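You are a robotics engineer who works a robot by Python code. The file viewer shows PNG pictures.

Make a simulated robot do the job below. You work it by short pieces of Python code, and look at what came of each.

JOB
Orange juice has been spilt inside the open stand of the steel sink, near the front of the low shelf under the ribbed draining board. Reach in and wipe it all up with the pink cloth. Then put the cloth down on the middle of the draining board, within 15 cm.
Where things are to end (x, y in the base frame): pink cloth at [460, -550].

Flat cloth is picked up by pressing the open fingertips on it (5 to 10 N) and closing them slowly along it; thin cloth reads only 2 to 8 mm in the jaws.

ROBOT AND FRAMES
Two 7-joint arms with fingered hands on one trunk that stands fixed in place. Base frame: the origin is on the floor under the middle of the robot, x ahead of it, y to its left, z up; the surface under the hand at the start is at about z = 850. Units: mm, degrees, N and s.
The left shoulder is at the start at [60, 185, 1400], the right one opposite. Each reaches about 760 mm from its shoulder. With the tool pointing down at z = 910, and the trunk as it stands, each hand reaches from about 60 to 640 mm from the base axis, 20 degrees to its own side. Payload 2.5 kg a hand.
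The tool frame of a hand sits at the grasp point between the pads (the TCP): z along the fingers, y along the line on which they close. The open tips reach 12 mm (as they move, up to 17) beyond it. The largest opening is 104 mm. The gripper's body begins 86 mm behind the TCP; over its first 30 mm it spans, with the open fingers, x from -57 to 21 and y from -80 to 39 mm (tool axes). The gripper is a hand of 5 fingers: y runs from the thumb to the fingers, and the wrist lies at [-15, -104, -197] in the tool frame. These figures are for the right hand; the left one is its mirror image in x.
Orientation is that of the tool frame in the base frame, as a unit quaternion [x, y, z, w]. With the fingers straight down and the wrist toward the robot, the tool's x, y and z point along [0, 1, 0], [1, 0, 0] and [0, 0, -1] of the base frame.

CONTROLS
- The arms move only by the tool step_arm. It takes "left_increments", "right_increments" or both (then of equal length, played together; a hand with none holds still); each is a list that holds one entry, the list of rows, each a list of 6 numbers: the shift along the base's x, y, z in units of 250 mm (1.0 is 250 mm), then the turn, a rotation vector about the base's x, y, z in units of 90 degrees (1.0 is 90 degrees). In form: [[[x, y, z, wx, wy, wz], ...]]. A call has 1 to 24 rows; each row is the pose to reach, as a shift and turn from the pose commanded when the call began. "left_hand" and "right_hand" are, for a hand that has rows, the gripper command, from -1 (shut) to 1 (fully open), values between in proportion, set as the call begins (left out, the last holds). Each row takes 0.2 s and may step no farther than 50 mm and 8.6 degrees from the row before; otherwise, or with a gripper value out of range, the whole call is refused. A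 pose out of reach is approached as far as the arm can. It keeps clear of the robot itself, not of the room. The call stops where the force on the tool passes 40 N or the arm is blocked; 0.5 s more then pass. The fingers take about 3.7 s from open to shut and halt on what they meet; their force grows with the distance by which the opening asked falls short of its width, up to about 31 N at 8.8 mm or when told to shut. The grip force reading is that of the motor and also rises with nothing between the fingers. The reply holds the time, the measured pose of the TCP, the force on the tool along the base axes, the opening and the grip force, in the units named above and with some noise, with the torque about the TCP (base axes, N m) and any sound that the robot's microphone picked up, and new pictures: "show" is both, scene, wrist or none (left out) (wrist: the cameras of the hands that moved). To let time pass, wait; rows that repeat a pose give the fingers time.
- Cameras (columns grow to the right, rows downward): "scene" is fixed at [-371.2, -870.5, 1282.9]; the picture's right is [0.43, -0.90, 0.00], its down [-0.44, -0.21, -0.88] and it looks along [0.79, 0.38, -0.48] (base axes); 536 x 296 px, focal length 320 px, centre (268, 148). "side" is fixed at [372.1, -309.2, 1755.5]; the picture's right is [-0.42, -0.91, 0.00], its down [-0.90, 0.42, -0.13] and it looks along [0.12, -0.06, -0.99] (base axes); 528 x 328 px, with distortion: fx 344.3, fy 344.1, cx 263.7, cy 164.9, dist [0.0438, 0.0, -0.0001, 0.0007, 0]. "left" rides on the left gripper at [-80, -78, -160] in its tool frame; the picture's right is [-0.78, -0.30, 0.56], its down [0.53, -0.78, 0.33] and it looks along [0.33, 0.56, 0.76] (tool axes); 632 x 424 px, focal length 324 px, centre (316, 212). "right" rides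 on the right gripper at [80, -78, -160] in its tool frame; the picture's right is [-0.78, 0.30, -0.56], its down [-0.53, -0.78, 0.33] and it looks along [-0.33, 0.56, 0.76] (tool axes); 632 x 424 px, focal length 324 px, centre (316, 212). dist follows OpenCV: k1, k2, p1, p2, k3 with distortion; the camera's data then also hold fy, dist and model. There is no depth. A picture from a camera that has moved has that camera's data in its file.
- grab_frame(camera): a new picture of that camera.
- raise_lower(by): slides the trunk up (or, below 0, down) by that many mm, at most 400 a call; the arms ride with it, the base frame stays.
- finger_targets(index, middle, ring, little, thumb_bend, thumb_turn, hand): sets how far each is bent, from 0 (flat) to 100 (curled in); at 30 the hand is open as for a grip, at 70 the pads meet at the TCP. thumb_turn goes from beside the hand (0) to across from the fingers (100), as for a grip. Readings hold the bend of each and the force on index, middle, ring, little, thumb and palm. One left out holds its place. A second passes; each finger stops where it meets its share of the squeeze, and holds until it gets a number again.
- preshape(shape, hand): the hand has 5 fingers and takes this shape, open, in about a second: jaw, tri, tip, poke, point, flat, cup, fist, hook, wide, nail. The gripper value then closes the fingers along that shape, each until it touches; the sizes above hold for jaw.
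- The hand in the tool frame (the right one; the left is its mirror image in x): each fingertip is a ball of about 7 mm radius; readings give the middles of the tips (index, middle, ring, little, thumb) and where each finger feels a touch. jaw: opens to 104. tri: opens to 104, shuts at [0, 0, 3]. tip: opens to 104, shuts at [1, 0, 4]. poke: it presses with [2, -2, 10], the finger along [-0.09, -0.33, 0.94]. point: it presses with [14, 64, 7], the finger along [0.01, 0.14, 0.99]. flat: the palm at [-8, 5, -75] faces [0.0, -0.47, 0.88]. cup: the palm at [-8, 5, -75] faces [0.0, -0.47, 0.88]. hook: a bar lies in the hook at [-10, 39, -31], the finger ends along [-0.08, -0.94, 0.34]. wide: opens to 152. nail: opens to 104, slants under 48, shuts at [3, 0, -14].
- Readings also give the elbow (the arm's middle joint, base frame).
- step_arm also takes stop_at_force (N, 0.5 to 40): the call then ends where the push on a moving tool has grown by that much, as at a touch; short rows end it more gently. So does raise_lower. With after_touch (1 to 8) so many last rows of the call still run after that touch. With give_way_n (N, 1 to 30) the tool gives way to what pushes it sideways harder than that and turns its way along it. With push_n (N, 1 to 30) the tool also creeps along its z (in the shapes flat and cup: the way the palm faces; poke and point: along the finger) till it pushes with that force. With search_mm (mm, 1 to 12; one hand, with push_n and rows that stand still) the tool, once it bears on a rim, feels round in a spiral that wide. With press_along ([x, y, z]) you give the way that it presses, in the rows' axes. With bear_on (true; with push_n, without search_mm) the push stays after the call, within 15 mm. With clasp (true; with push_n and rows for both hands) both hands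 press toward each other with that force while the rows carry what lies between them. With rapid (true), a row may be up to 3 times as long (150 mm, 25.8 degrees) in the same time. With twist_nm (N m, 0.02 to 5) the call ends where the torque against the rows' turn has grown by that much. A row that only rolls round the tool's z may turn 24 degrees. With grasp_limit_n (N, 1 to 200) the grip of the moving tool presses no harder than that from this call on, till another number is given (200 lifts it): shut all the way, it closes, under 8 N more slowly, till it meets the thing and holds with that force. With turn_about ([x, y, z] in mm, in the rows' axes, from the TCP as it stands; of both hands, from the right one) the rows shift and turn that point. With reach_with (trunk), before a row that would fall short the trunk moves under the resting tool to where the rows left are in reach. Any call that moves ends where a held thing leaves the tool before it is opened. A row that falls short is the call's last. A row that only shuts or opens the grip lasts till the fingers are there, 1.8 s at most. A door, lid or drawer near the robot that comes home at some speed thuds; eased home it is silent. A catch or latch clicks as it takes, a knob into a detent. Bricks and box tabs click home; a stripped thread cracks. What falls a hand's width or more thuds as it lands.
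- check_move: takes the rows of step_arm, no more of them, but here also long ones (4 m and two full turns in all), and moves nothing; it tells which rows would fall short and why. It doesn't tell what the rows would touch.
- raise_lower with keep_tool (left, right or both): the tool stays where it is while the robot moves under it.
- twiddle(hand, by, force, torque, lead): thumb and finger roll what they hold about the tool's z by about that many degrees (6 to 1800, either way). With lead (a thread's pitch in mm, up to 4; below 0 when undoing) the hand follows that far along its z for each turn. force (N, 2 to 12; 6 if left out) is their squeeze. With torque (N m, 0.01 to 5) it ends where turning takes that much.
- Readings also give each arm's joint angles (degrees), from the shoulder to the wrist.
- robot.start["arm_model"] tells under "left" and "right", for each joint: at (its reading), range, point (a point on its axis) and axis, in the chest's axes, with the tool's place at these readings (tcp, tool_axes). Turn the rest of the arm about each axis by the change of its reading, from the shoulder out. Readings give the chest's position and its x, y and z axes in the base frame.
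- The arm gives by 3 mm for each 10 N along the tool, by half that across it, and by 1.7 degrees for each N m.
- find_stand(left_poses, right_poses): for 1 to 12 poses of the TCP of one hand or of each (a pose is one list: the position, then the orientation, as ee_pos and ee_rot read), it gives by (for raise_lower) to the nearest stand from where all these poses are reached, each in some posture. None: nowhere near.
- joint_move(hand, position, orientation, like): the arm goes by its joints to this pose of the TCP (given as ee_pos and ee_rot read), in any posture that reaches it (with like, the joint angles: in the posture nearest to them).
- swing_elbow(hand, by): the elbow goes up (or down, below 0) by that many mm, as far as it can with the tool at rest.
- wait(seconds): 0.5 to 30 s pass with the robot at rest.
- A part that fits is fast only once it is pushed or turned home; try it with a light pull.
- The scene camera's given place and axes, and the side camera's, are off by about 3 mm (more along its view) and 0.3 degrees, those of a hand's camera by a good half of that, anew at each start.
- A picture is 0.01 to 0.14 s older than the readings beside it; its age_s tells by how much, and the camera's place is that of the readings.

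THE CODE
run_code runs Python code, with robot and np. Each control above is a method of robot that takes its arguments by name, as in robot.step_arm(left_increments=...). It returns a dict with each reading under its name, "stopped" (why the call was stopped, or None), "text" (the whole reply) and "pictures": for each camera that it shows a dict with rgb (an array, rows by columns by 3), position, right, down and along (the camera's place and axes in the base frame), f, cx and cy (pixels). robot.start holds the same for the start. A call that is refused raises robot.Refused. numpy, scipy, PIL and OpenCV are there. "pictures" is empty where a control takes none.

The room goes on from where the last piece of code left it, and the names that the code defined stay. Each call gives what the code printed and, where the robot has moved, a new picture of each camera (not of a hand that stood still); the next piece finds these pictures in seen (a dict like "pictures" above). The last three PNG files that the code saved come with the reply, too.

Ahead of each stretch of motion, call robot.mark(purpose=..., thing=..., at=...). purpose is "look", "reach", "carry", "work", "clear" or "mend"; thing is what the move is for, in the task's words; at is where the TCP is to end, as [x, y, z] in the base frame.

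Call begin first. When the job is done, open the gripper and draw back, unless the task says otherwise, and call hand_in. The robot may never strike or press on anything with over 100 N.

Request:
begin()

```text
The code runs in /workdir/runs/start0.
clock: 0.0
left_ee_pos: [318.0, -60.9, 1034.4]
left_ee_rot: [0.708, 0.707, 0.0, 0.0]
left_contact_force: [-0.1, -0.7, 0.5]
left_moment: [0.02, 0.02, 0.03]
left_finger_gap: 103.7
left_grasp_force: 0.2
left_shape: jaw
left_bend: [30.0, 30.0, 30.0, 30.0, 30.0, 97.0]
left_finger forces: [0.0, 0.0, 0.0, 0.1, 0.0, 0.0]
left_fingertips: [[-6.1, 58.7, 3.2], [10.8, 59.3, 3.3], [28.5, 60.2, 0.6], [43.5, 56.9, -17.8], [0.3, -58.7, 1.7]]
left_joint angles: [7.1, 0.1, -60.2, 113.4, -25.7, -96.6, 53.4]
left_elbow: [104.5, 166.1, 1132.0]
right_ee_pos: [275.2, -411.5, 1077.0]
right_ee_rot: [0.706, 0.708, 0.0, 0.001]
right_contact_force: [1.0, 0.4, 0.4]
right_moment: [-0.01, -0.05, 0.03]
right_finger_gap: 103.4
right_grasp_force: 0.0
right_shape: jaw
right_bend: [30.0, 30.0, 30.0, 30.0, 30.0, 97.0]
right_finger forces: [0.1, 0.0, 0.0, 0.0, 0.0, 0.1]
right_fingertips: [[6.4, 58.3, 3.3], [-10.9, 58.8, 4.2], [-27.3, 58.5, -0.2], [-42.6, 56.8, -19.0], [0.4, -58.9, 1.5]]
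right_joint angles: [-59.9, 46.0, 49.4, 121.7, 66.5, -49.6, -5.4]
right_elbow: [-85.6, -391.4, 1297.6]
trunk travel left (down, up): [-795.0, 145.0]
chest position: [1.5, -0.2, 1400.0]
chest axes: [[1.0, 0.0, 0.0], [0.0, 1.0, 0.0], [0.0, 0.0, 1.0]]
at 0 s; pictures: scene, right, left, side
```

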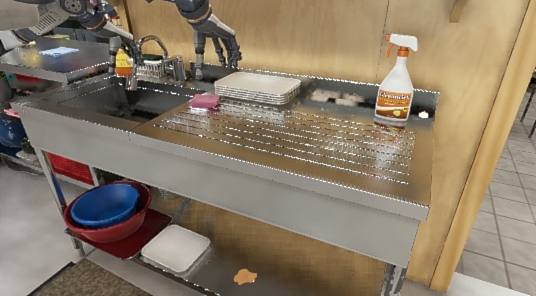

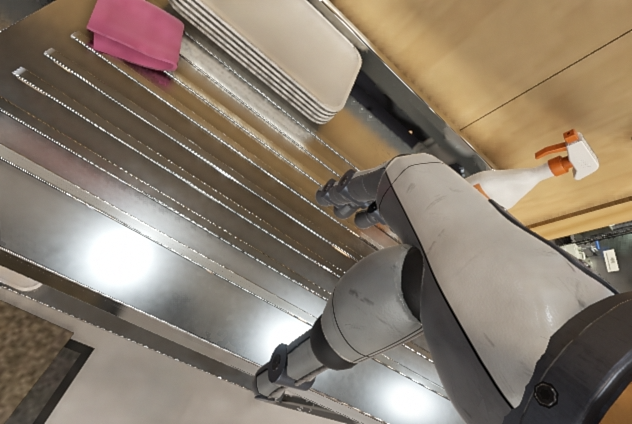

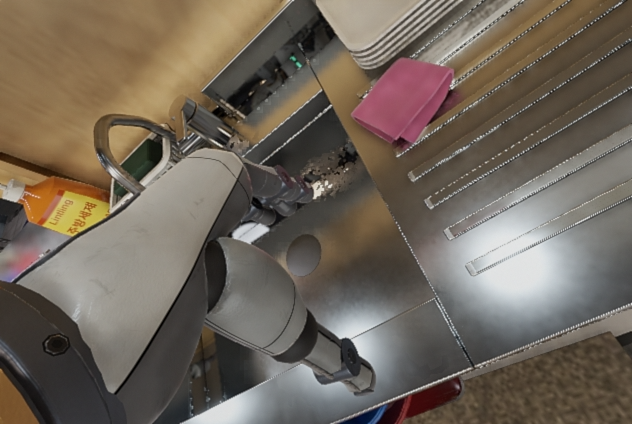

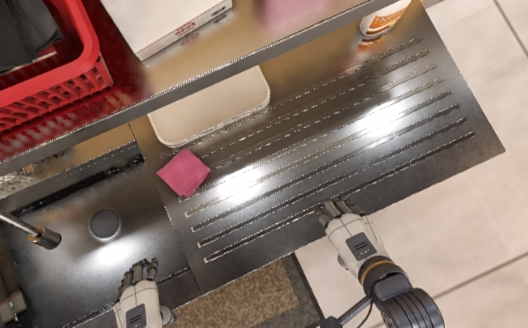

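```python
from PIL import Image
import cv2, json
S=robot.start
print(S.keys())
for k,p in S['pictures'].items():
    print(k,{a:(b if a!='rgb' else b.shape) for a,b in p.items()})
print(S['arm_model'])
def save(p,name,sc=3,box=None):
    im=Image.fromarray(np.asarray(p['rgb'] if isinstance(p,dict) else p).astype(np.uint8))
    if box: im=im.crop(box)
    im=im.resize((int(im.width*sc),int(im.height*sc)),Image.BICUBIC); im.save(name)
save(S['pictures']['scene'],'a.png',3)
save(S['pictures']['side'],'b.png',3)
```

```text
dict_keys(['stopped', 'text', 'clock', 'left_ee_pos', 'left_ee_rot', 'left_contact_force', 'left_moment', 'left_finger_gap', 'left_grasp_force', 'left_shape', 'left_bend', 'left_finger forces', 'left_fingertips', 'left_joint angles', 'left_elbow', 'right_ee_pos', 'right_ee_rot', 'right_contact_force', 'right_moment', 'right_finger_gap', 'right_grasp_force', 'right_shape', 'right_bend', 'right_finger forces', 'right_fingertips', 'right_joint angles', 'right_elbow', 'trunk travel left (down, up)', 'chest position', 'chest axes', 'pictures', 'arm_model'])
scene {'position': array([-371.2, -870.5, 1282.9]), 'right': array([ 0.4296, -0.903 ,  0.    ]), 'down': array([-0.4351, -0.207 , -0.8763]), 'along': array([ 0.7913,  0.3764, -0.4818]), 'f': 319.5, 'cx': 268.0, 'cy': 148.0, 'age_s': 0.125, 'rgb': (296, 536, 3)}
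right {'position': array([ 197.9, -330.5, 1237.3]), 'right': array([ 0.2968, -0.775 ,  0.5579]), 'down': array([-0.7767, -0.5358, -0.3312]), 'along': array([ 0.5556, -0.3351, -0.761 ]), 'f': 324.1, 'cx': 316.0, 'cy': 212.0, 'age_s': 0.104, 'rgb': (424, 632, 3)}
left {'position': array([ 240.4, -139.7, 1195.8]), 'right': array([-0.2961, -0.7757, -0.5573]), 'down': array([-0.7773,  0.5348, -0.3314]), 'along': array([ 0.555 ,  0.335 , -0.7613]), 'f': 324.1, 'cx': 316.0, 'cy': 212.0, 'age_s': 0.128, 'rgb': (424, 632, 3)}
side {'position': array([ 372.1, -309.2, 1755.5]), 'right': array([-0.4232, -0.906 ,  0.    ]), 'down': array([-0.8978,  0.4194, -0.1345]), 'along': array([ 0.1218, -0.0569, -0.9909]), 'f': 344.3, 'cx': 263.7, 'cy': 164.9, 'fy': 344.1, 'dist': array([ 0.0438,  0.    , -0.0001,  0.0007,  0.    ]), 'model': 'radial', 'age_s': 0.099, 'rgb': (328, 528, 3)}
{'left': {'at': [7.13, 0.12, -60.2, 113.38, -25.73, -96.63, 53.39], 'range': [[-66.0, 170.0], [-23.0, 147.0], [-147.0, 147.0], [2.0, 144.0], [-164.0, 164.0], [-115.0, 115.0], [-172.0, 172.0]], 'point': [[60.0, 126.2, 0.0], [60.0, 185.0, 0.0], [70.0, 185.2, -80.4], [103.4, 168.2, -266.7], [143.1, 95.0, -247.1], [214.5, -46.0, -167.8], [247.6, -46.0, -211.7]], 'axis': [[0.0, -1.0, 0.0], [0.9923, 0.0, 0.1241], [-0.1241, -0.0021, 0.9923], [-0.861, -0.4969, -0.1087], [-0.4035, 0.7973, -0.4488], [-0.6411, -0.5963, -0.4831], [-0.6019, 0.0001, 0.7986]], 'slides': [False, False, False, False, False, False, False], 'tcp': [318.9, -61.0, -365.0], 'tool_axes': [[0.0001, 1.0, 0.0], [1.0, -0.0001, 0.0], [0.0, 0.0, -1.0]]}, 'right': {'at': [-59.87, 45.98, 49.41, 121.71, 66.46, -49.58, -5.43], 'range': [[-66.0, 170.0], [-23.0, 147.0], [-147.0, 147.0], [2.0, 144.0], [-164.0, 164.0], [-115.0, 115.0], [-172.0, 172.0]], 'point':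 [[60.0, -126.2, 0.0], [60.0, -185.0, 0.0], [11.3, -243.3, -28.3], [-86.3, -389.7, -100.0], [-5.3, -413.4, -114.1], [170.7, -425.9, -125.1], [203.8, -426.0, -169.0]], 'axis': [[0.0, -1.0, 0.0], [-0.502, 0.0, 0.8648], [-0.601, -0.7191, -0.3489], [0.0234, -0.4521, 0.8916], [0.9955, -0.0709, -0.0621], [-0.0743, -0.9957, -0.0551], [0.6014, -0.0007, -0.799]], 'slides': [False, False, False, False, False, False, False], 'tcp': [275.0, -411.2, -322.4], 'tool_axes': [[-0.0013, 1.0, -0.0018], [1.0, 0.0013, -0.0006], [-0.0006, -0.0018, -1.0]]}}
at 0 s; pictures: a.png, b.png
```

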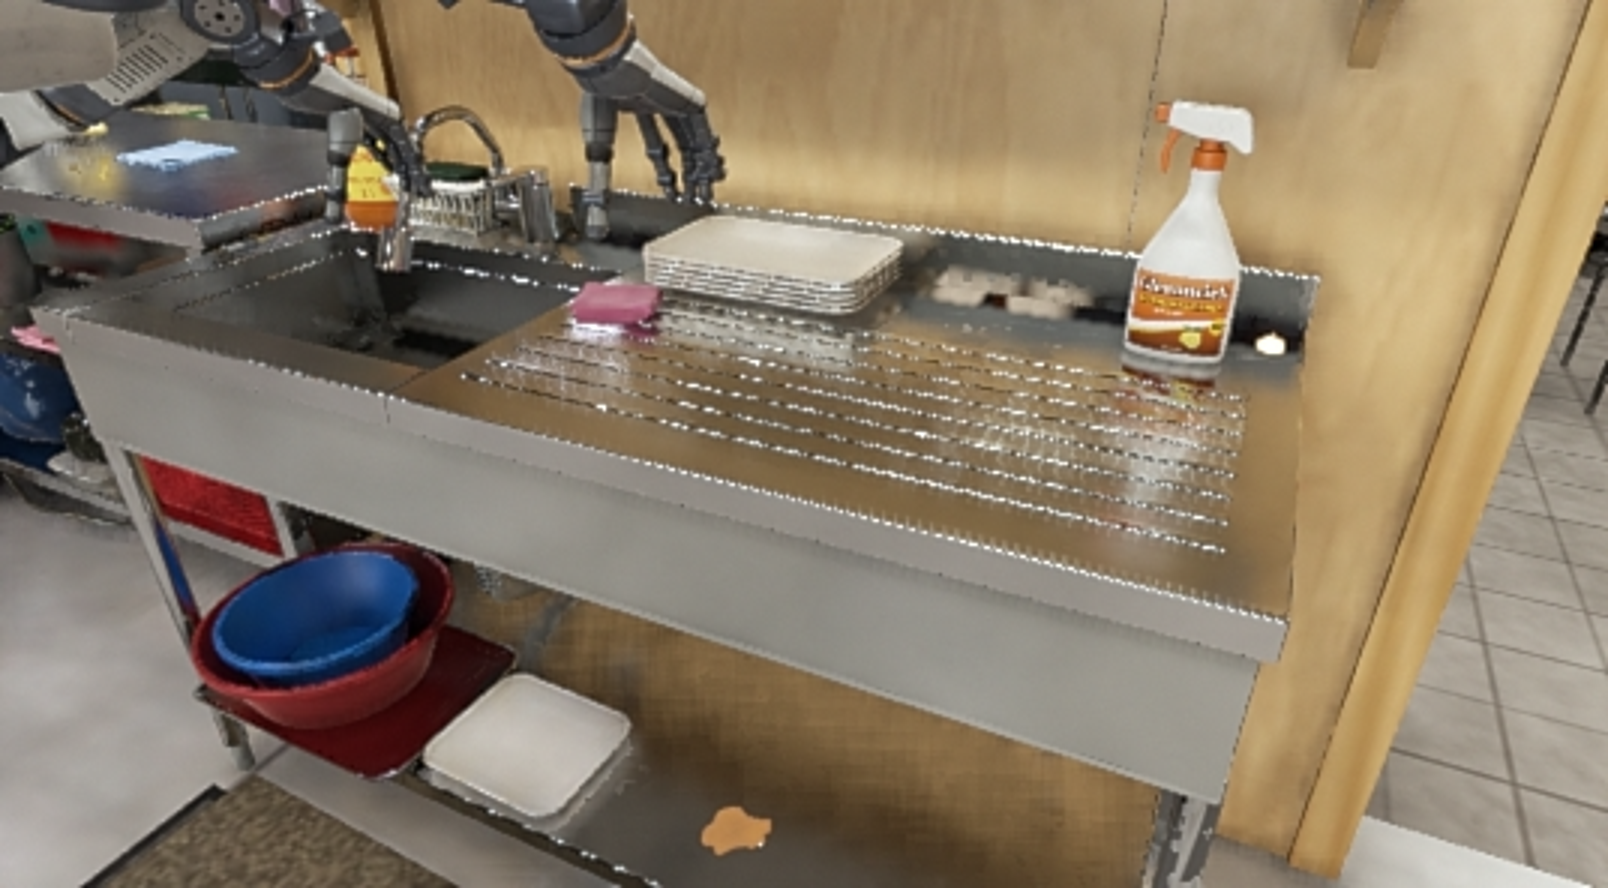

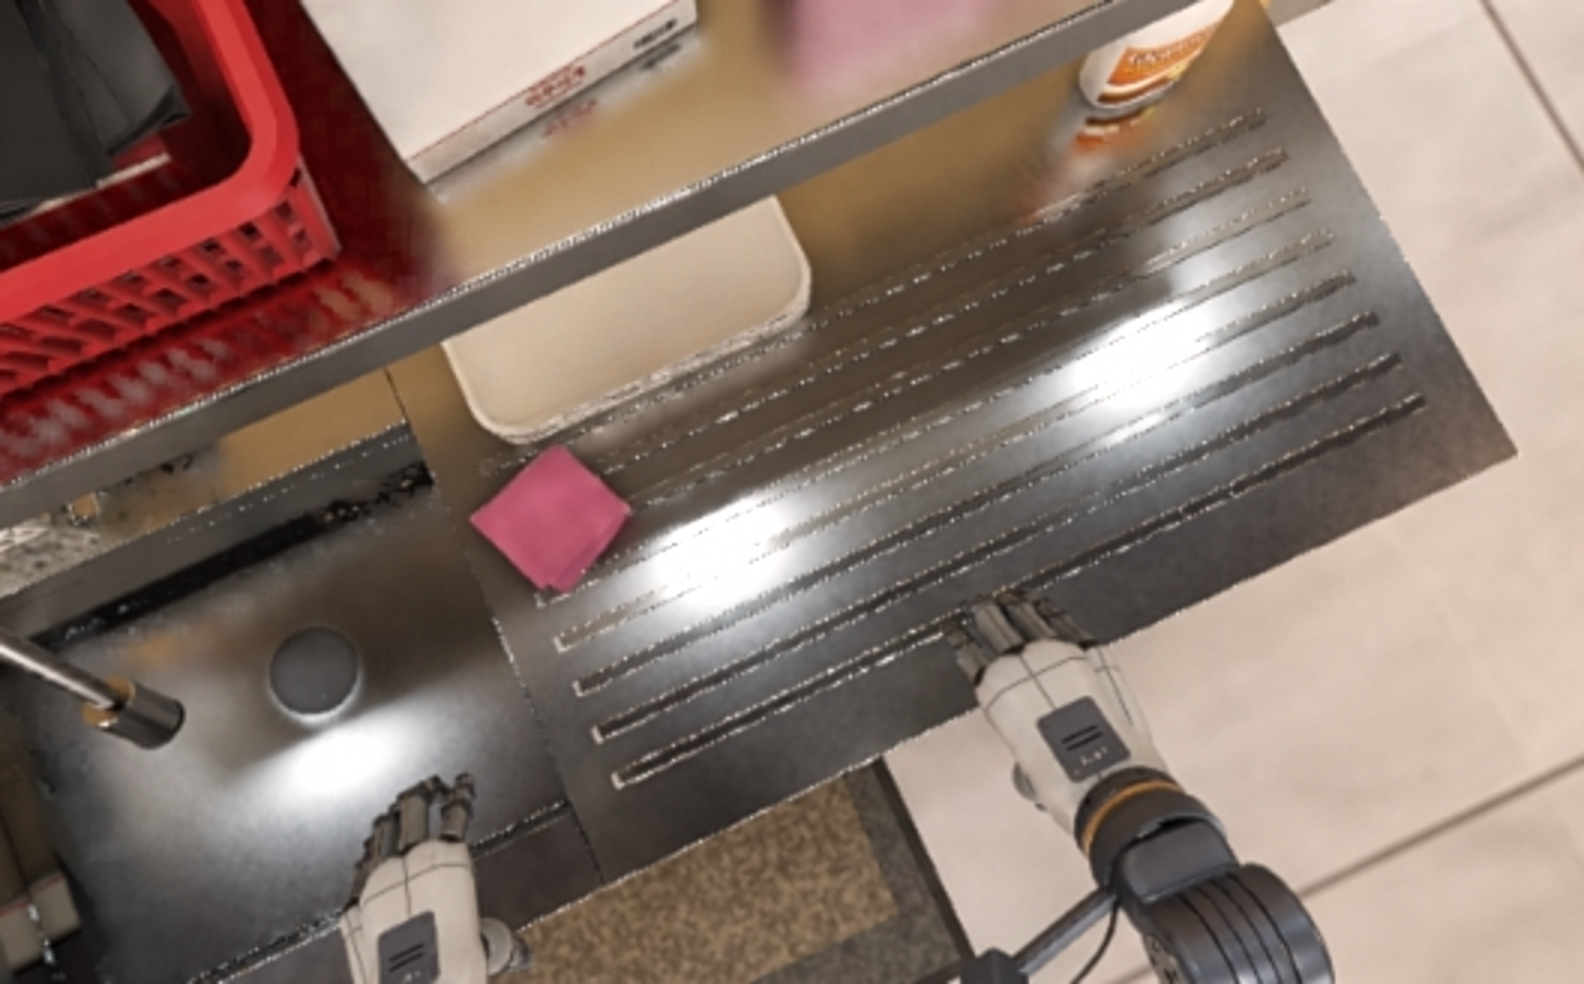

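```python
P=S['pictures']
save(P['right'],'a.png',6,(60,0,230,110))
save(P['left'],'b.png',6,(330,30,500,170))
save(P['side'],'c.png',10,(140,130,230,220))
```

```text
at 0 s; pictures: a.png, b.png, c.png
```

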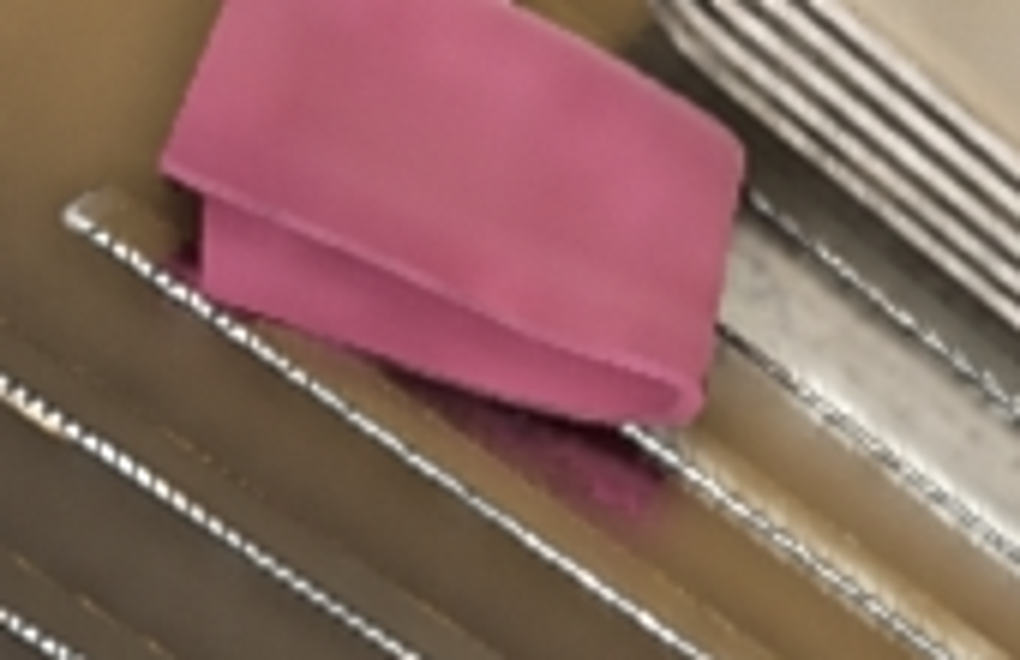

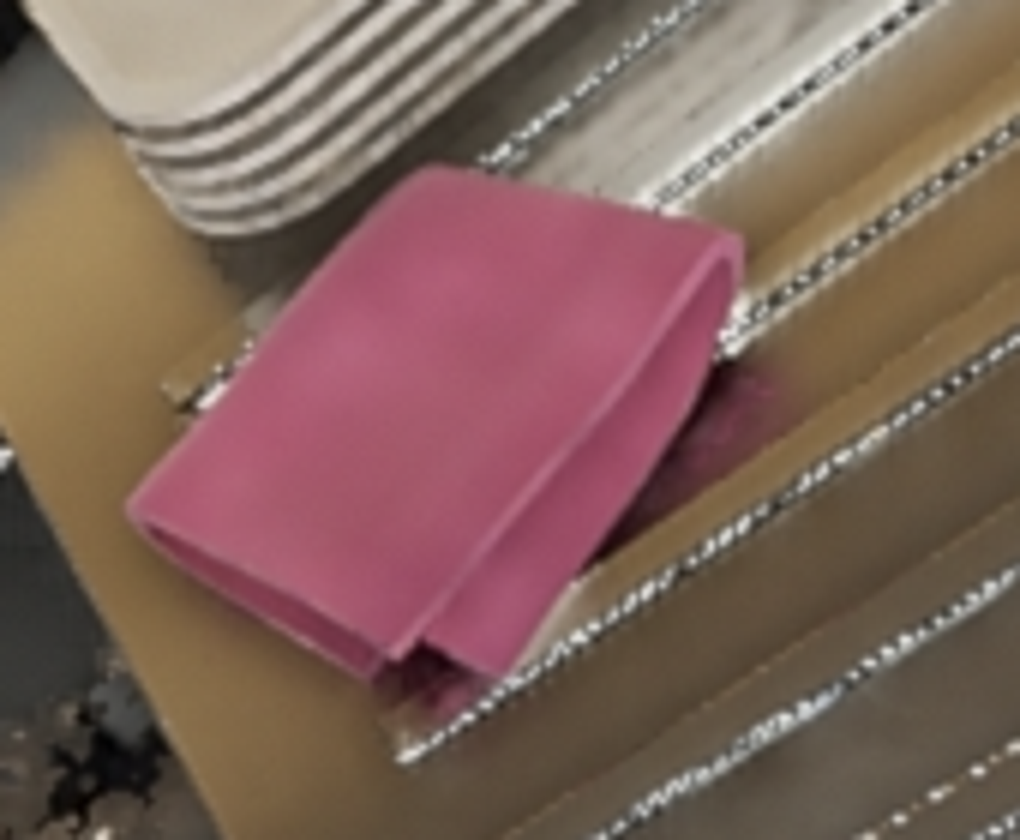

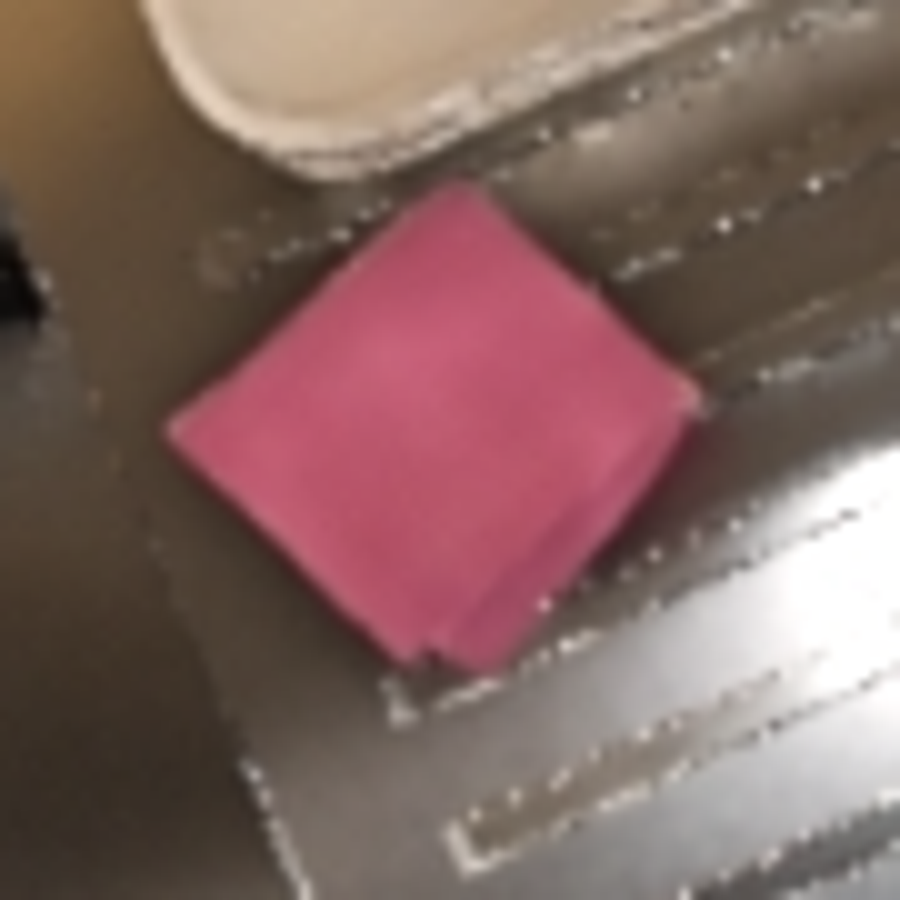

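```python
from scipy.spatial.transform import Rotation as Rot
np.set_printoptions(precision=1,suppress=True)
def ray(p,u,v):
    f=p['f']; fy=p.get('fy',f)
    x=(u-p['cx'])/f; y=(v-p['cy'])/fy
    if 'dist' in p and p['dist'] is not None:
        K=np.array([[f,0,p['cx']],[0,fy,p['cy']],[0,0,1]])
        x,y=cv2.undistortPoints(np.array([[[u,v]]],float),K,np.array(p['dist'],float))[0,0]
    d=np.array(p['along'])+x*np.array(p['right'])+y*np.array(p['down'])
    return np.array(p['position'],float),d/np.linalg.norm(d)
def onplane(p,u,v,val,ax=2):
    o,d=ray(p,u,v); return o+d*(val-o[ax])/d[ax]
def tri(obs):
    A=np.zeros((3,3));b=np.zeros(3);rs=[]
    for p,u,v in obs:
        o,d=ray(p,u,v);M=np.eye(3)-np.outer(d,d);A+=M;b+=M@o;rs.append((o,M))
    X=np.linalg.solve(A,b)
    return X,np.array([np.linalg.norm(M@(X-o)) for o,M in rs])
def proj(p,X):
    d=np.array(X,float)-p['position']; z=d@p['along']; x=d@p['right']/z; y=d@p['down']/z
    if 'dist' in p and p['dist'] is not None:
        k=1+p['dist'][0]*(x*x+y*y); x*=k;y*=k
    return np.array([p['cx']+p['f']*x,p['cy']+p.get('fy',p['f'])*y])
R_=lambda a,b:(P['right'],60+a/6,b/6)
L_=lambda a,b:(P['left'],330+a/6,30+b/6)
D_=lambda a,b:(P['side'],140+a/10,130+b/10)
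C3=lambda a,b:(P['scene'],a/3,b/3)
D3=lambda a,b:(P['side'],a/3,b/3)
print('near-left top',tri([R_(163,162),L_(392,655),D_(425,655)]))
print('near-right top',tri([R_(700,385),L_(738,235),D_(703,395)]))
print('far-right top',tri([R_(740,145),L_(430,168),D_(460,180)]))
print('far-left top',tri([L_(130,512),D_(167,430)]))
print('near-left bottom',tri([R_(205,298),L_(500,677),D_(490,675)]))
print('rib end',tri([R_(68,215),L_(403,762),D_(397,722)]))
print('front right corner',tri([C3(1287,620),D3(1518,455)]))
print('seam front',tri([C3(385,393),D3(604,884),(P['left'],474,367)]))
for q in [(1518,455),(604,884),(1260,0),(520,925)]:
    print(onplane(*D3(*q),850))
for q in [(1287,620),(385,393),(40,308)]:
    print(onplane(*C3(*q),850))
save(P['scene'],'a.png',8,(120,210,290,296))
save(P['scene'],'b.png',8,(340,190,470,296))
save(P['scene'],'c.png',8,(10,130,150,296))
```

```text
near-left top (array([ 498.2, -133.9,  870.3]), array([0.4, 4.3, 4.5]))
near-right top (array([ 528.6, -227.8,  877.3]), array([0.5, 2.7, 2.8]))
far-right top (array([ 607.9, -194.6,  868.3]), array([0.7, 1.2, 0.6]))
far-left top (array([ 578.6, -100.3,  870.9]), array([1.1, 1.1]))
near-left bottom (array([ 489.1, -147.2,  854.7]), array([1.6, 3.4, 2.1]))
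rib end (array([ 487.9, -121. ,  852.3]), array([1.4, 2.1, 1.2]))
front right corner (array([ 248. , -947.6,  853.3]), array([1., 1.]))
seam front (array([253.9, -80.7, 846.8]), array([6.1, 2.6, 3.8]))
[ 247.4 -948.8  850. ]
[251.9 -80.3 850. ]
[ 719.2 -950.9  850. ]
[252.1  -4.8 850. ]
[ 253.8 -949.1  850. ]
[252.2 -92.4 850. ]
[247.2 492.6 850. ]
at 0 s; pictures: a.png, b.png, c.png
```

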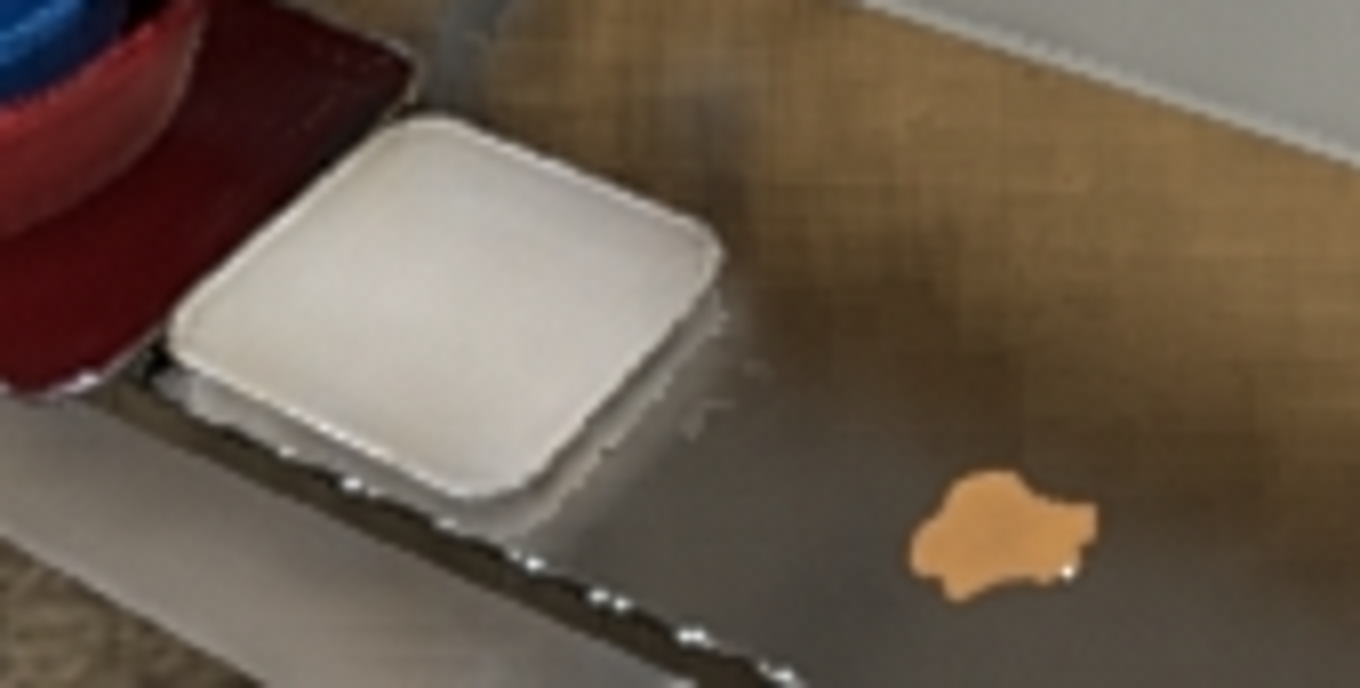

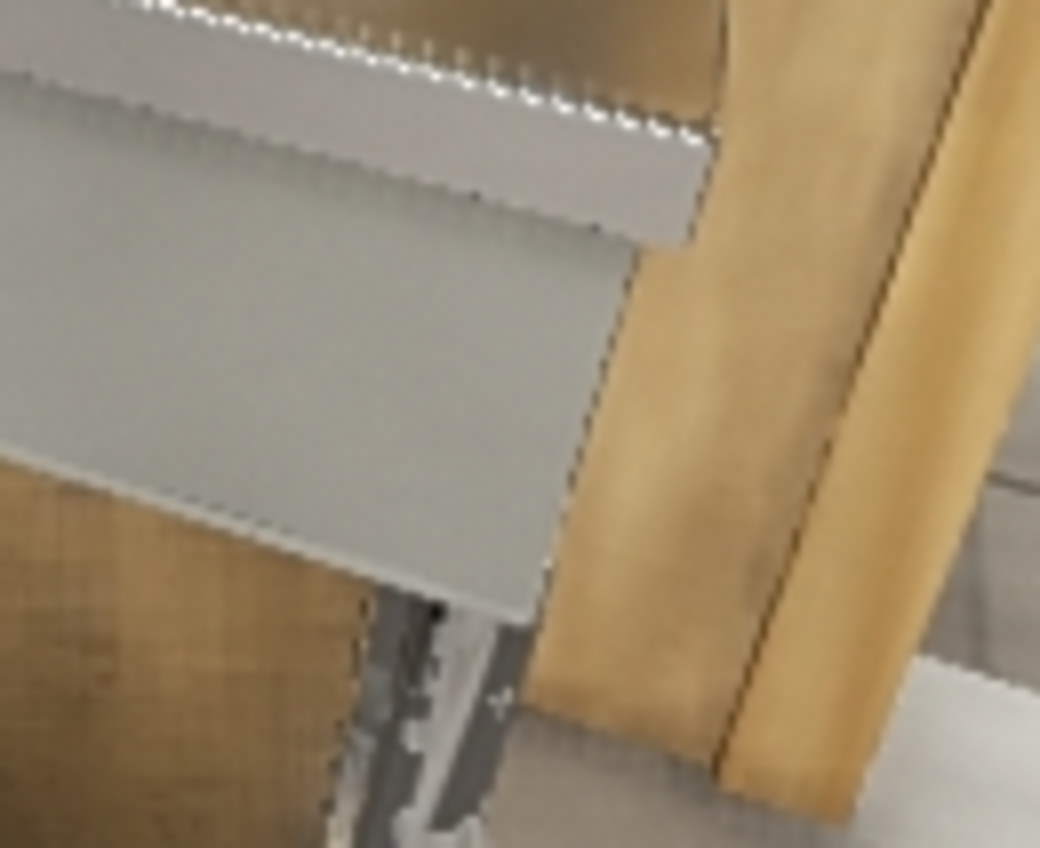

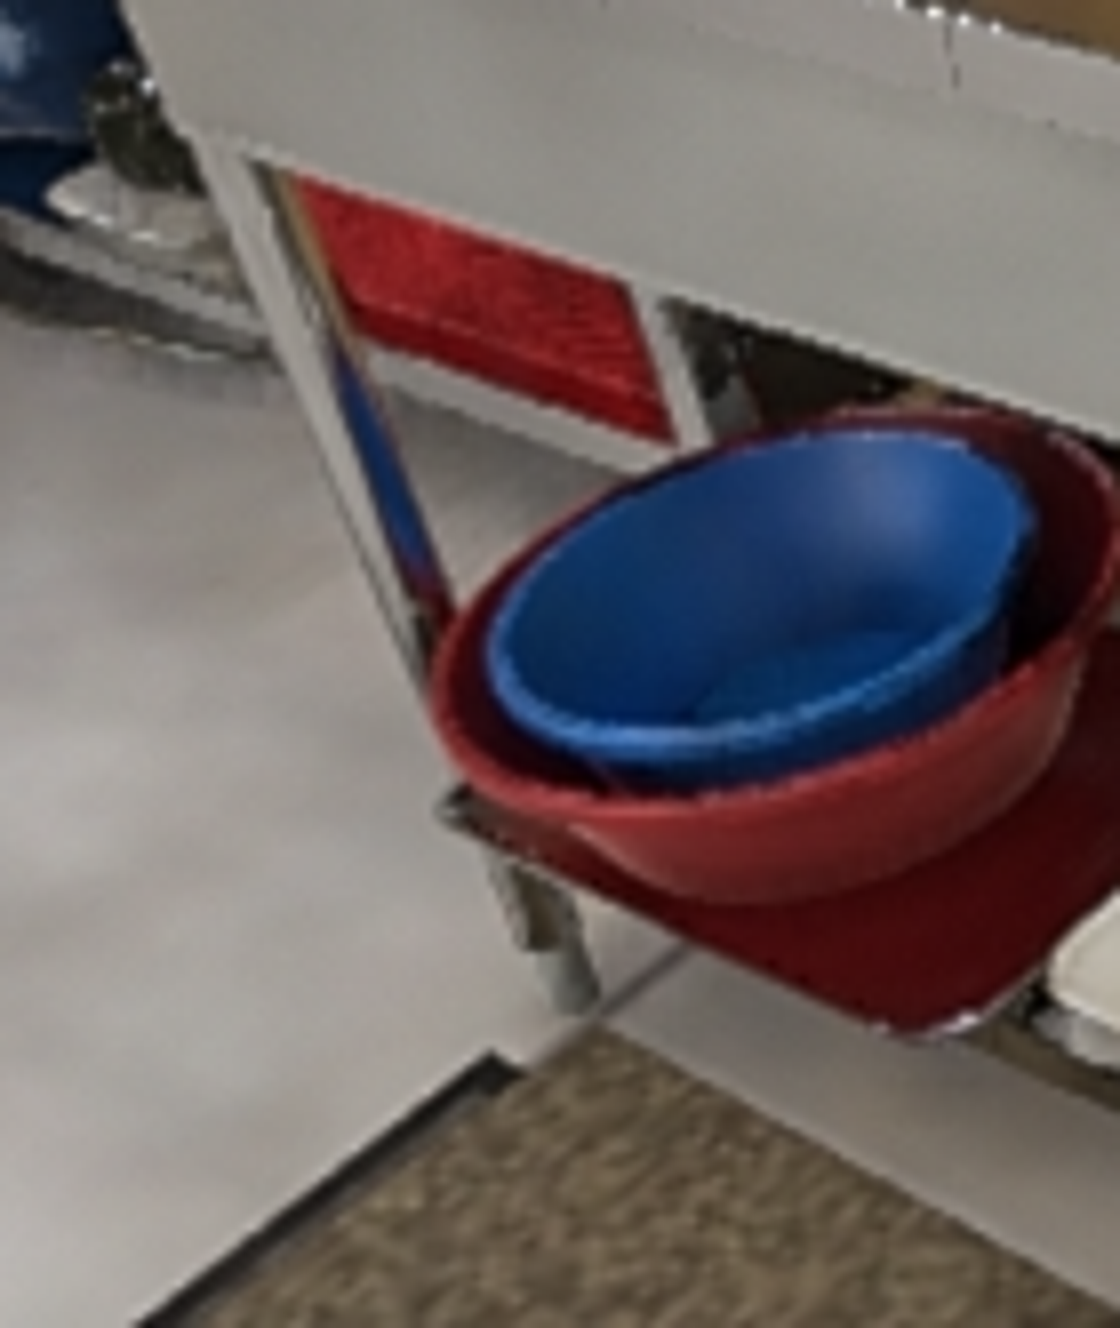

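```python
A_=lambda a,b:(P['scene'],120+a/8,210+b/8)
B_=lambda a,b:(P['scene'],340+a/8,190+b/8)
Cc=lambda a,b:(P['scene'],10+a/8,130+b/8)
print('lip bottom',onplane(*B_(688,247),250,0))
for x in (255,265,275):
    print(x,'apron',onplane(*B_(530,625),x,0),onplane(*B_(640,250),x,0),onplane(*B_(0,455),x,0),onplane(*Cc(185,135),x,0))
print('foot',onplane(*Cc(578,1005),0))
for x in (270,280,290,300,320):
    print(x,'shelf edge',onplane(*A_(350,483),x,0),onplane(*A_(780,672),x,0),onplane(*A_(690,685),x,0))
for z in (150,180,200,220,250):
    print(z,'spill',onplane(*A_(1000,535),z),'tray corners',onplane(*A_(500,500),z+20),onplane(*A_(725,250),z+20))
save(P['right'],'a.png',6,(0,240,160,400))
save(P['left'],'b.png',4,(340,290,632,424))
```

```text
lip bottom [ 250.  -951.1  814.7]
255 apron [ 255.  -941.4  658.5] [ 255.  -940.9  805.7] [ 255.  -780.   657.1] [255.  496.  654.5]
265 apron [ 265.  -942.6  648.5] [ 265.  -942.   798.1] [ 265.  -778.6  647.1] [265.  517.8 644.4]
275 apron [ 275.  -943.7  638.6] [ 275.  -943.1  790.5] [ 275.  -777.1  637.1] [275.  539.6 634.4]
foot [281.  502.7   0. ]
270 shelf edge [270.  -87.3 201. ] [ 270.  -351.6  204.5] [ 270. -295.  162.]
280 shelf edge [280.  -75.1 184.1] [ 280.  -343.5  187.7] [ 280.  -286.   144.5]
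290 shelf edge [290.  -62.9 167.3] [ 290.  -335.4  170.9] [ 290.  -277.   127.1]
300 shelf edge [300.  -50.7 150.4] [ 300.  -327.3  154.1] [ 300.  -268.   109.6]
320 shelf edge [320.  -26.2 116.7] [ 320.  -311.1  120.4] [ 320.  -250.1   74.6]
150 spill [ 422.1 -385.1  150. ] tray corners [ 313.9 -144.1  170. ] [ 514.8 -149.   170. ]
180 spill [ 401.1 -397.9  180. ] tray corners [ 295.4 -163.6  200. ] [ 490.9 -168.5  200. ]
200 spill [ 387.1 -406.5  200. ] tray corners [ 283.1 -176.7  220. ] [ 475.  -181.4  220. ]
220 spill [ 373.1 -415.1  220. ] tray corners [ 270.8 -189.8  240. ] [ 459.  -194.4  240. ]
250 spill [ 352.1 -427.9  250. ] tray corners [ 252.3 -209.3  270. ] [ 435.2 -213.9  270. ]
at 0 s; pictures: a.png, b.png
```

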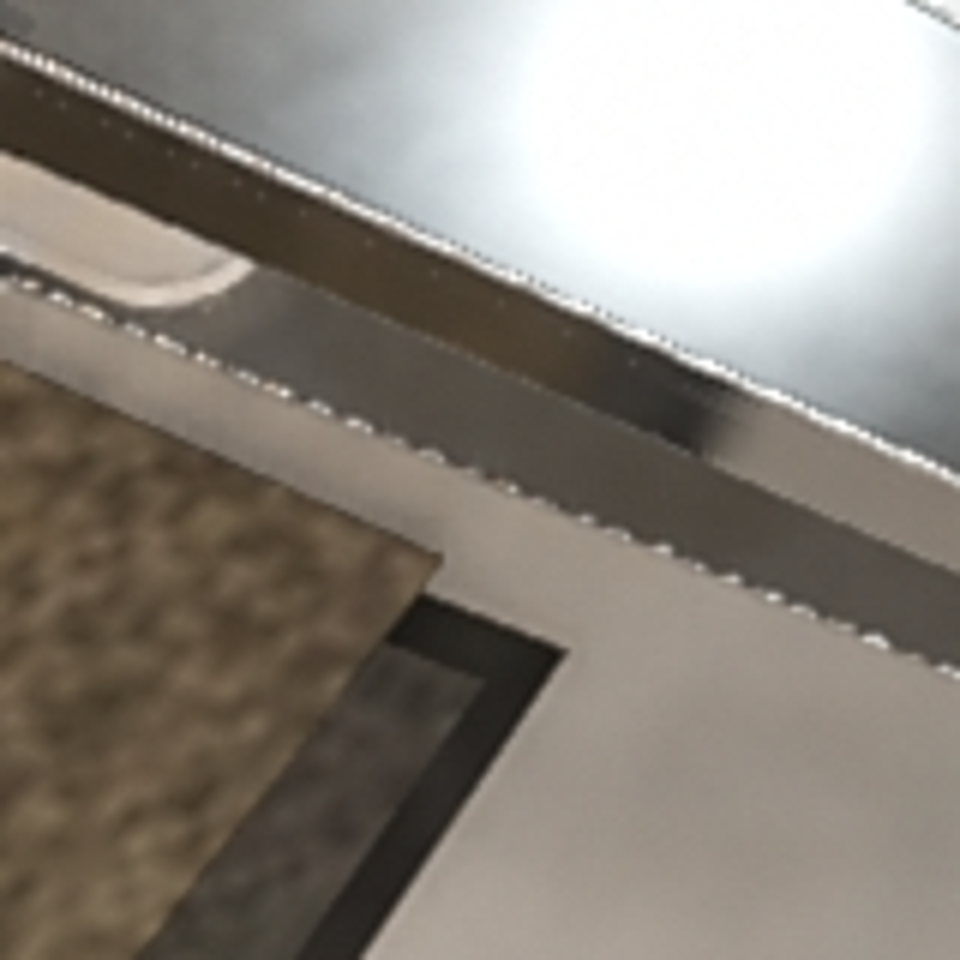

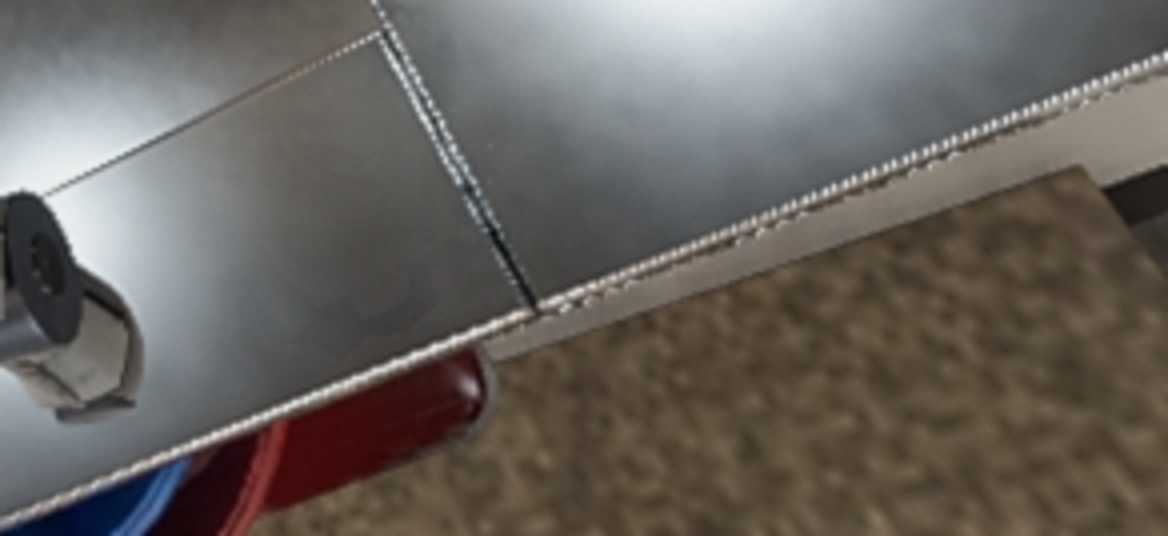

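```python
R2=lambda a,b:(P['right'],a/6,240+b/6)
for z in (180,200,220):
    print(z,onplane(*R2(170,345),z),onplane(*R2(875,642),z), onplane(P['left'],340+750/4,290+237/4,z))
for z in (645,655):
    print('apron',onplane(*R2(250,262),z),onplane(*R2(950,572),z))
print('top',onplane(*R2(250,163),850),onplane(*R2(950,472),850))
print('tray corner',tri([R2(165,305),A_(480,497)]))
print('red tray corner',tri([(P['left'],340+487/4,290+410/4),Cc(925,1035)]))
# spill outline
im=P['scene']['rgb'].astype(int)
m=(im[...,0]>150)&(im[...,0]-im[...,2]>70); m[:262]=0; m[:,:225]=0; m[:,265:]=0
vs,us=np.nonzero(m)
pts=np.array([onplane(P['scene'],u+.5,v+.5,200) for u,v in zip(us,vs)])
print(len(pts),pts.mean(0),pts.min(0),pts.max(0))
# upper shelf
for z in (1300,1400,1450,1500): print(z,onplane(*D3(600,228),z),onplane(*D3(600,275),z-30))
print('faucet',tri([C3(395,262),D3(165,725)]))
```

```text
180 [ 266.6 -164.1  180. ] [ 265.5 -464.8  180. ] [266.6 -95.3 180. ]
200 [ 265.3 -167.3  200. ] [ 264.3 -462.2  200. ] [266.1 -96.2 200. ]
220 [ 264.  -170.4  220. ] [ 263.  -459.7  220. ] [265.5 -97.1 220. ]
apron [ 258.  -238.7  645. ] [ 257.  -413.3  645. ]
apron [ 257.  -240.3  655. ] [ 256.  -411.9  655. ]
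top [ 249.6 -261.5  850. ] [ 250.7 -376.1  850. ]
tray corner (array([ 278.5, -162.6,  218.8]), array([3.9, 3.9]))
red tray corner (array([234.1,  90.5, 215.5]), array([3.7, 3.7]))
228 [ 387.7 -406.3  200. ] [ 348.4 -447.8  200. ] [ 421.9 -370.7  200. ]
1300 [ 577.3 -308.2 1300. ] [ 569.  -298.5 1270. ]
1400 [ 532.2 -308.4 1400. ] [ 528.5 -300.7 1370. ]
1450 [ 509.7 -308.5 1450. ] [ 508.2 -301.8 1420. ]
1500 [ 487.2 -308.6 1500. ] [ 487.9 -302.9 1470. ]
faucet (array([529.7, 184.1, 871.2]), array([6.5, 6.5]))
at 0 s; pictures: none, as the robot has not moved
```

```python
print('tray stack', onplane(*D3(530,443),855),onplane(*D3(790,330),870),onplane(*D3(520,432),895),onplane(*D3(790,312),895))
print('tray top corner',tri([C3(850,283),D3(800,305),(P['right'],338,110)]))
for z in (300,330,360): print('basin',z,onplane(P['left'],340+240/4,290+530/4,z),onplane(*Cc(435,720),z),onplane(*Cc(520,810),z))
R0=Rot.from_matrix(np.array([[0,1,0],[1,0,0],[0,0,-1.]]).T)
def Ry(yaw,pitch=0): return Rot.from_euler('z',yaw,degrees=True)*Rot.from_euler('y',-pitch,degrees=True)*R0
def row(p0,r0,p1,r1):
    return list((np.array(p1,float)-p0)/250)+list((r1*r0.inv()).as_rotvec(degrees=True)/90)
pr=np.array(S['right_ee_pos']);rr=Rot.from_quat(S['right_ee_rot'])
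pl=np.array(S['left_ee_pos']);rl=Rot.from_quat(S['left_ee_rot'])
print(robot.check_move(right_increments=[[row(pr,rr,[550,-158,1040],Ry(22)),row(pr,rr,[550,-158,865],Ry(22))]])['text'])
for tgt,yw in [([120,330,1034],0),([120,380,1034],20),([130,420,1034],45),([120,330,950],0)]:
    print(tgt,yw,robot.check_move(left_increments=[[row(pl,rl,[280,200,1034],Ry(yw/2)),row(pl,rl,tgt,Ry(yw))]]))
print(robot.find_stand(right_poses=[[550,-158,860]+list(Ry(22).as_quat())]))
print(robot.find_stand(right_poses=[[x,y,220]+list(Ry(0).as_quat()) for x in (320,450) for y in (-340,-480)]))
```

```text
tray stack [ 622.2 -171.4  855. ] [ 614.5 -421.3  870. ] [ 623.4 -173.6  895. ] [ 622.1 -424.9  895. ]
tray top corner (array([ 628.4, -444.8,  905.2]), array([ 9.6, 12.7,  6. ]))
basin 300 [219.1 244.9 300. ] [235.7 439.4 300. ] [207.9 330.8 300. ]
basin 330 [219.9 232.  330. ] [217.2 399.4 330. ] [190.3 294.2 330. ]
basin 360 [220.6 219.2 360. ] [198.7 359.4 360. ] [172.6 257.5 360. ]
every row is in reach
right fingertips at the last pose, as now bent (base frame): [[601.0, -130.0, 862.0], [609.0, -146.0, 861.0], [615.0, -162.0, 865.0], [619.0, -176.0, 884.0], [495.0, -180.0, 863.0]]
[120, 330, 1034] 0 {'stopped': None, 'text': 'left hand would fall short: row 2 (row 2: joint 4 at its end (1 is at the shoulder); short by 185.0 mm and 0.0 degrees; another posture of the arm reaches the last pose; with reach_with the robot looks for a place from which the rows are in reach)\nleft fingertips at the last pose, as now bent (base frame): [[179.0, 324.0, 1031.0], [180.0, 341.0, 1030.0], [181.0, 358.0, 1034.0], [178.0, 373.0, 1053.0], [62.0, 330.0, 1032.0]]', 'left hand would fall short': 'row 2 (row 2: joint 4 at its end (1 is at the shoulder); short by 185.0 mm and 0.0 degrees; another posture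 of the arm reaches the last pose; with reach_with the robot looks for a place from which the rows are in reach)', 'left fingertips at the last pose, as now bent (base frame)': [[179.0, 324.0, 1031.0], [180.0, 341.0, 1030.0], [181.0, 358.0, 1034.0], [178.0, 373.0, 1053.0], [62.0, 330.0, 1032.0]], 'pictures': {}}
[120, 380, 1034] 20 {'stopped': None, 'text': 'left hand would fall short: row 2 (row 2: joint 4 at its end (1 is at the shoulder); short by 228.0 mm and 10.0 degrees; another posture of the arm reaches the last pose; with reach_with the robot looks for a place from which the rows are in reach)\nleft fingertips at the last pose, as now bent (base frame): [[177.0, 394.0, 1031.0], [173.0, 411.0, 1030.0], [168.0, 427.0, 1034.0], [160.0, 440.0, 1053.0], [66.0, 360.0, 1032.0]]', 'left hand would fall short': 'row 2 (row 2: joint 4 at its end (1 is at the shoulder); short by 228.0 mm and 10.0 degrees; another posture of the arm reaches the last pose; with reach_with the robot looks for a place from which the rows are in reach)', 'left fingertips at the last pose, as now bent (base frame)': [[177.0, 394.0, 1031.0], [173.0, 411.0, 1030.0], [168.0, 427.0, 1034.0], [160.0, 440.0, 1053.0], [66.0, 360.0, 1032.0]], 'pictures': {}}
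[130, 420, 1034] 45 {'stopped': None, 'text': 'left hand would fall short: row 2 (row 2: joint 4 at its end (1 is at the shoulder); short by 249.0 mm and 21.0 degrees; another posture of the arm reaches the last pose; with reach_with the robot looks for a place from which the rows are in reach)\nleft fingertips at the last pose, as now bent (base frame): [[176.0, 457.0, 1031.0], [165.0, 469.0, 1030.0], [153.0, 482.0, 1034.0], [141.0, 491.0, 1053.0], [89.0, 378.0, 1032.0]]', 'left hand would fall short': 'row 2 (row 2: joint 4 at its end (1 is at the shoulder); short by 249.0 mm and 21.0 degrees; another posture of the arm reaches the last pose; with reach_with the robot looks for a place from which the rows are in reach)', 'left fingertips at the last pose, as now bent (base frame)': [[176.0, 457.0, 1031.0], [165.0, 469.0, 1030.0], [153.0, 482.0, 1034.0], [141.0, 491.0, 1053.0], [89.0, 378.0, 1032.0]], 'pictures': {}}
[120, 330, 950] 0 {'stopped': None, 'text': 'every row is in reach\nleft fingertips at the last pose, as now bent (base frame): [[179.0, 324.0, 947.0], [180.0, 341.0, 946.0], [181.0, 358.0, 950.0], [178.0, 373.0, 969.0], [62.0, 330.0, 948.0]]', 'every row is in reach': '', 'left fingertips at the last pose, as now bent (base frame)': [[179.0, 324.0, 947.0], [180.0, 341.0, 946.0], [181.0, 358.0, 950.0], [178.0, 373.0, 969.0], [62.0, 330.0, 948.0]], 'pictures': {}}
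{'stopped': None, 'text': 'by: -200.0', 'by': -200.0, 'pictures': {}}
{'stopped': None, 'text': 'by: None', 'by': None, 'pictures': {}}
at 0 s; pictures: scene, side
```

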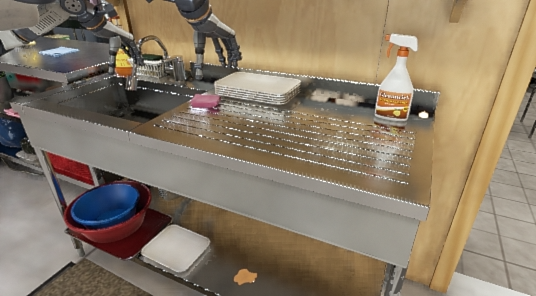

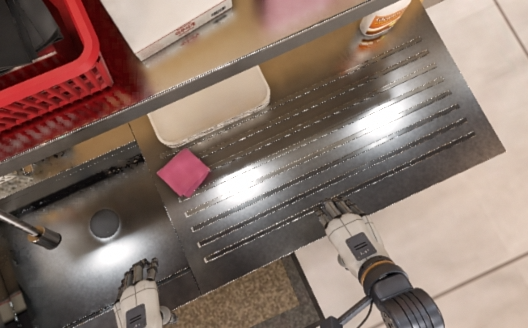

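```python
for z in (600,500,400,300,220):
    print(z,[robot.find_stand(right_poses=[[381,-410,z]+list(Ry(yw,pt).as_quat())])['by'] for yw,pt in ((0,0),(-30,0),(0,20),(-30,20))])
AM=S['arm_model']
def fk(side,q,chest=(0,0,1400)):
    m=AM[side]; R=np.eye(3); t=np.zeros(3); pts=[]
    for i in range(7):
        p=np.array(m['point'][i]); a=np.array(m['axis'][i]); a=a/np.linalg.norm(a)
        pts.append(R@p+t+chest)
        Ri=Rot.from_rotvec(a*np.radians(q[i]-m['at'][i])).as_matrix()
        t=R@(p-Ri@p)+t; R=R@Ri
    return R@np.array(m['tcp'])+t+chest, R@np.array(m['tool_axes']).T, np.array(pts)
from scipy.optimize import least_squares
def ik(side,p,r,chestz,q0,w=0.02):
    m=AM[side]; lo,hi=np.array(m['range']).T
    def f(q):
        a,b,_=fk(side,q,(0,0,chestz))
        return np.r_[a-p,3*Rot.from_matrix(b@r.as_matrix().T).as_rotvec(degrees=True),w*(q-q0)]
    s=least_squares(f,np.clip(q0,lo+.1,hi-.1),bounds=(lo,hi))
    return s.x,np.linalg.norm(s.fun[:6]),fk(side,s.x,(0,0,chestz))[2]
q0=np.array([0,30,0,90,0,-30,0.])
for cz in (800,750,700,650):
  for p in ([381,-410,220],[450,-480,220],[320,-340,220],[170,-450,300]):
    q,e,pts=ik('right',np.array(p),Ry(-15),cz,q0)
    print(cz,p,q,round(e,1),'elbow',pts[3],'wrist',pts[5])
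```

```text
600 [-400.0, -300.0, -400.0, -300.0]
500 [-500.0, -400.0, -500.0, -400.0]
400 [-600.0, -500.0, -600.0, -500.0]
300 [-700.0, -600.0, -700.0, -600.0]
220 [-700.0, -700.0, -700.0, -700.0]
800 [381, -410, 220] [ -0.8  31.1  -3.6  55.2  40.7 -21.2  -4.9] 0.0 elbow [  76.7 -323.2  567.8] wrist [ 276.3 -397.3  417.2]
800 [450, -480, 220] [ 32.1  27.3  32.5   8.8  50.8 -20.1 -68.9] 20.0 elbow [ 199.3 -318.3  609.9] wrist [ 333.8 -446.9  427.2]
800 [320, -340, 220] [-18.6  20.8   4.6  78.1  16.5 -25.4  11.2] 0.0 elbow [  -1.5 -282.5  555. ] wrist [ 215.2 -327.4  417.2]
800 [170, -450, 300] [-62.6  47.3  14.9  92.9  33.5  -4.4  26.6] 0.0 elbow [ -90.2 -387.   700.4] wrist [  65.2 -437.4  497.2]
750 [381, -410, 220] [ -8.3  32.2   4.6  72.9  33.3 -32.9   2.4] 0.0 elbow [  47.1 -330.2  521.8] wrist [ 276.3 -397.4  417.2]
750 [450, -480, 220] [ 23.1  29.8  15.9  31.1  46.5 -32.5 -39.6] 0.1 elbow [ 168.6 -323.8  544.4] wrist [ 345.3 -467.3  417.3]
750 [320, -340, 220] [-24.1  21.8   8.8  93.   16.8 -35.7  12.5] 0.0 elbow [ -23.6 -288.   514. ] wrist [ 215.2 -327.4  417.2]
750 [170, -450, 300] [-58.1  25.7  38.3 104.2  65.3 -31.6 -23.7] 0.0 elbow [-133.8 -313.1  610.9] wrist [  65.3 -437.3  497.2]
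700 [381, -410, 220] [-12.7  33.5  10.6  86.1  31.9 -43.2   5.5] 0.0 elbow [  30. -337.  478.] wrist [ 276.3 -397.4  417.2]
700 [450, -480, 220] [ 13.1  34.5  10.6  53.7  42.5 -41.9 -19.1] 0.0 elbow [ 129.  -341.   489.7] wrist [ 345.3 -467.3  417.2]
700 [320, -340, 220] [-27.7  22.9  12.9 105.5  18.4 -45.4  13.3] 0.0 elbow [ -37.5 -294.2  472.2] wrist [ 215.2 -327.4  417.2]
700 [170, -450, 300] [-56.3  19.   49.9 113.6  64.2 -46.3 -24.4] 0.0 elbow [-141.2 -287.2  550.4] wrist [  65.3 -437.3  497.2]
650 [381, -410, 220] [-15.1  34.7  16.3  96.7  32.6 -53.1   7. ] 0.0 elbow [  21.7 -343.2  433.6] wrist [ 276.2 -397.4  417.2]
650 [450, -480, 220] [  8.9  38.1  12.1  67.   40.7 -50.8 -10.6] 0.0 elbow [ 111.7 -355.   445.7] wrist [ 345.3 -467.4  417.2]
650 [320, -340, 220] [-29.5  23.9  17.6 116.2  20.9 -55.3  13.6] 0.0 elbow [ -43.8 -300.1  428. ] wrist [ 215.2 -327.4  417.2]
650 [170, -450, 300] [-54.   16.1  59.9 121.2  65.2 -59.2 -23. ] 0.0 elbow [-139.9 -276.6  492.1] wrist [  65.3 -437.4  497.2]
at 0 s; pictures: scene, side
```

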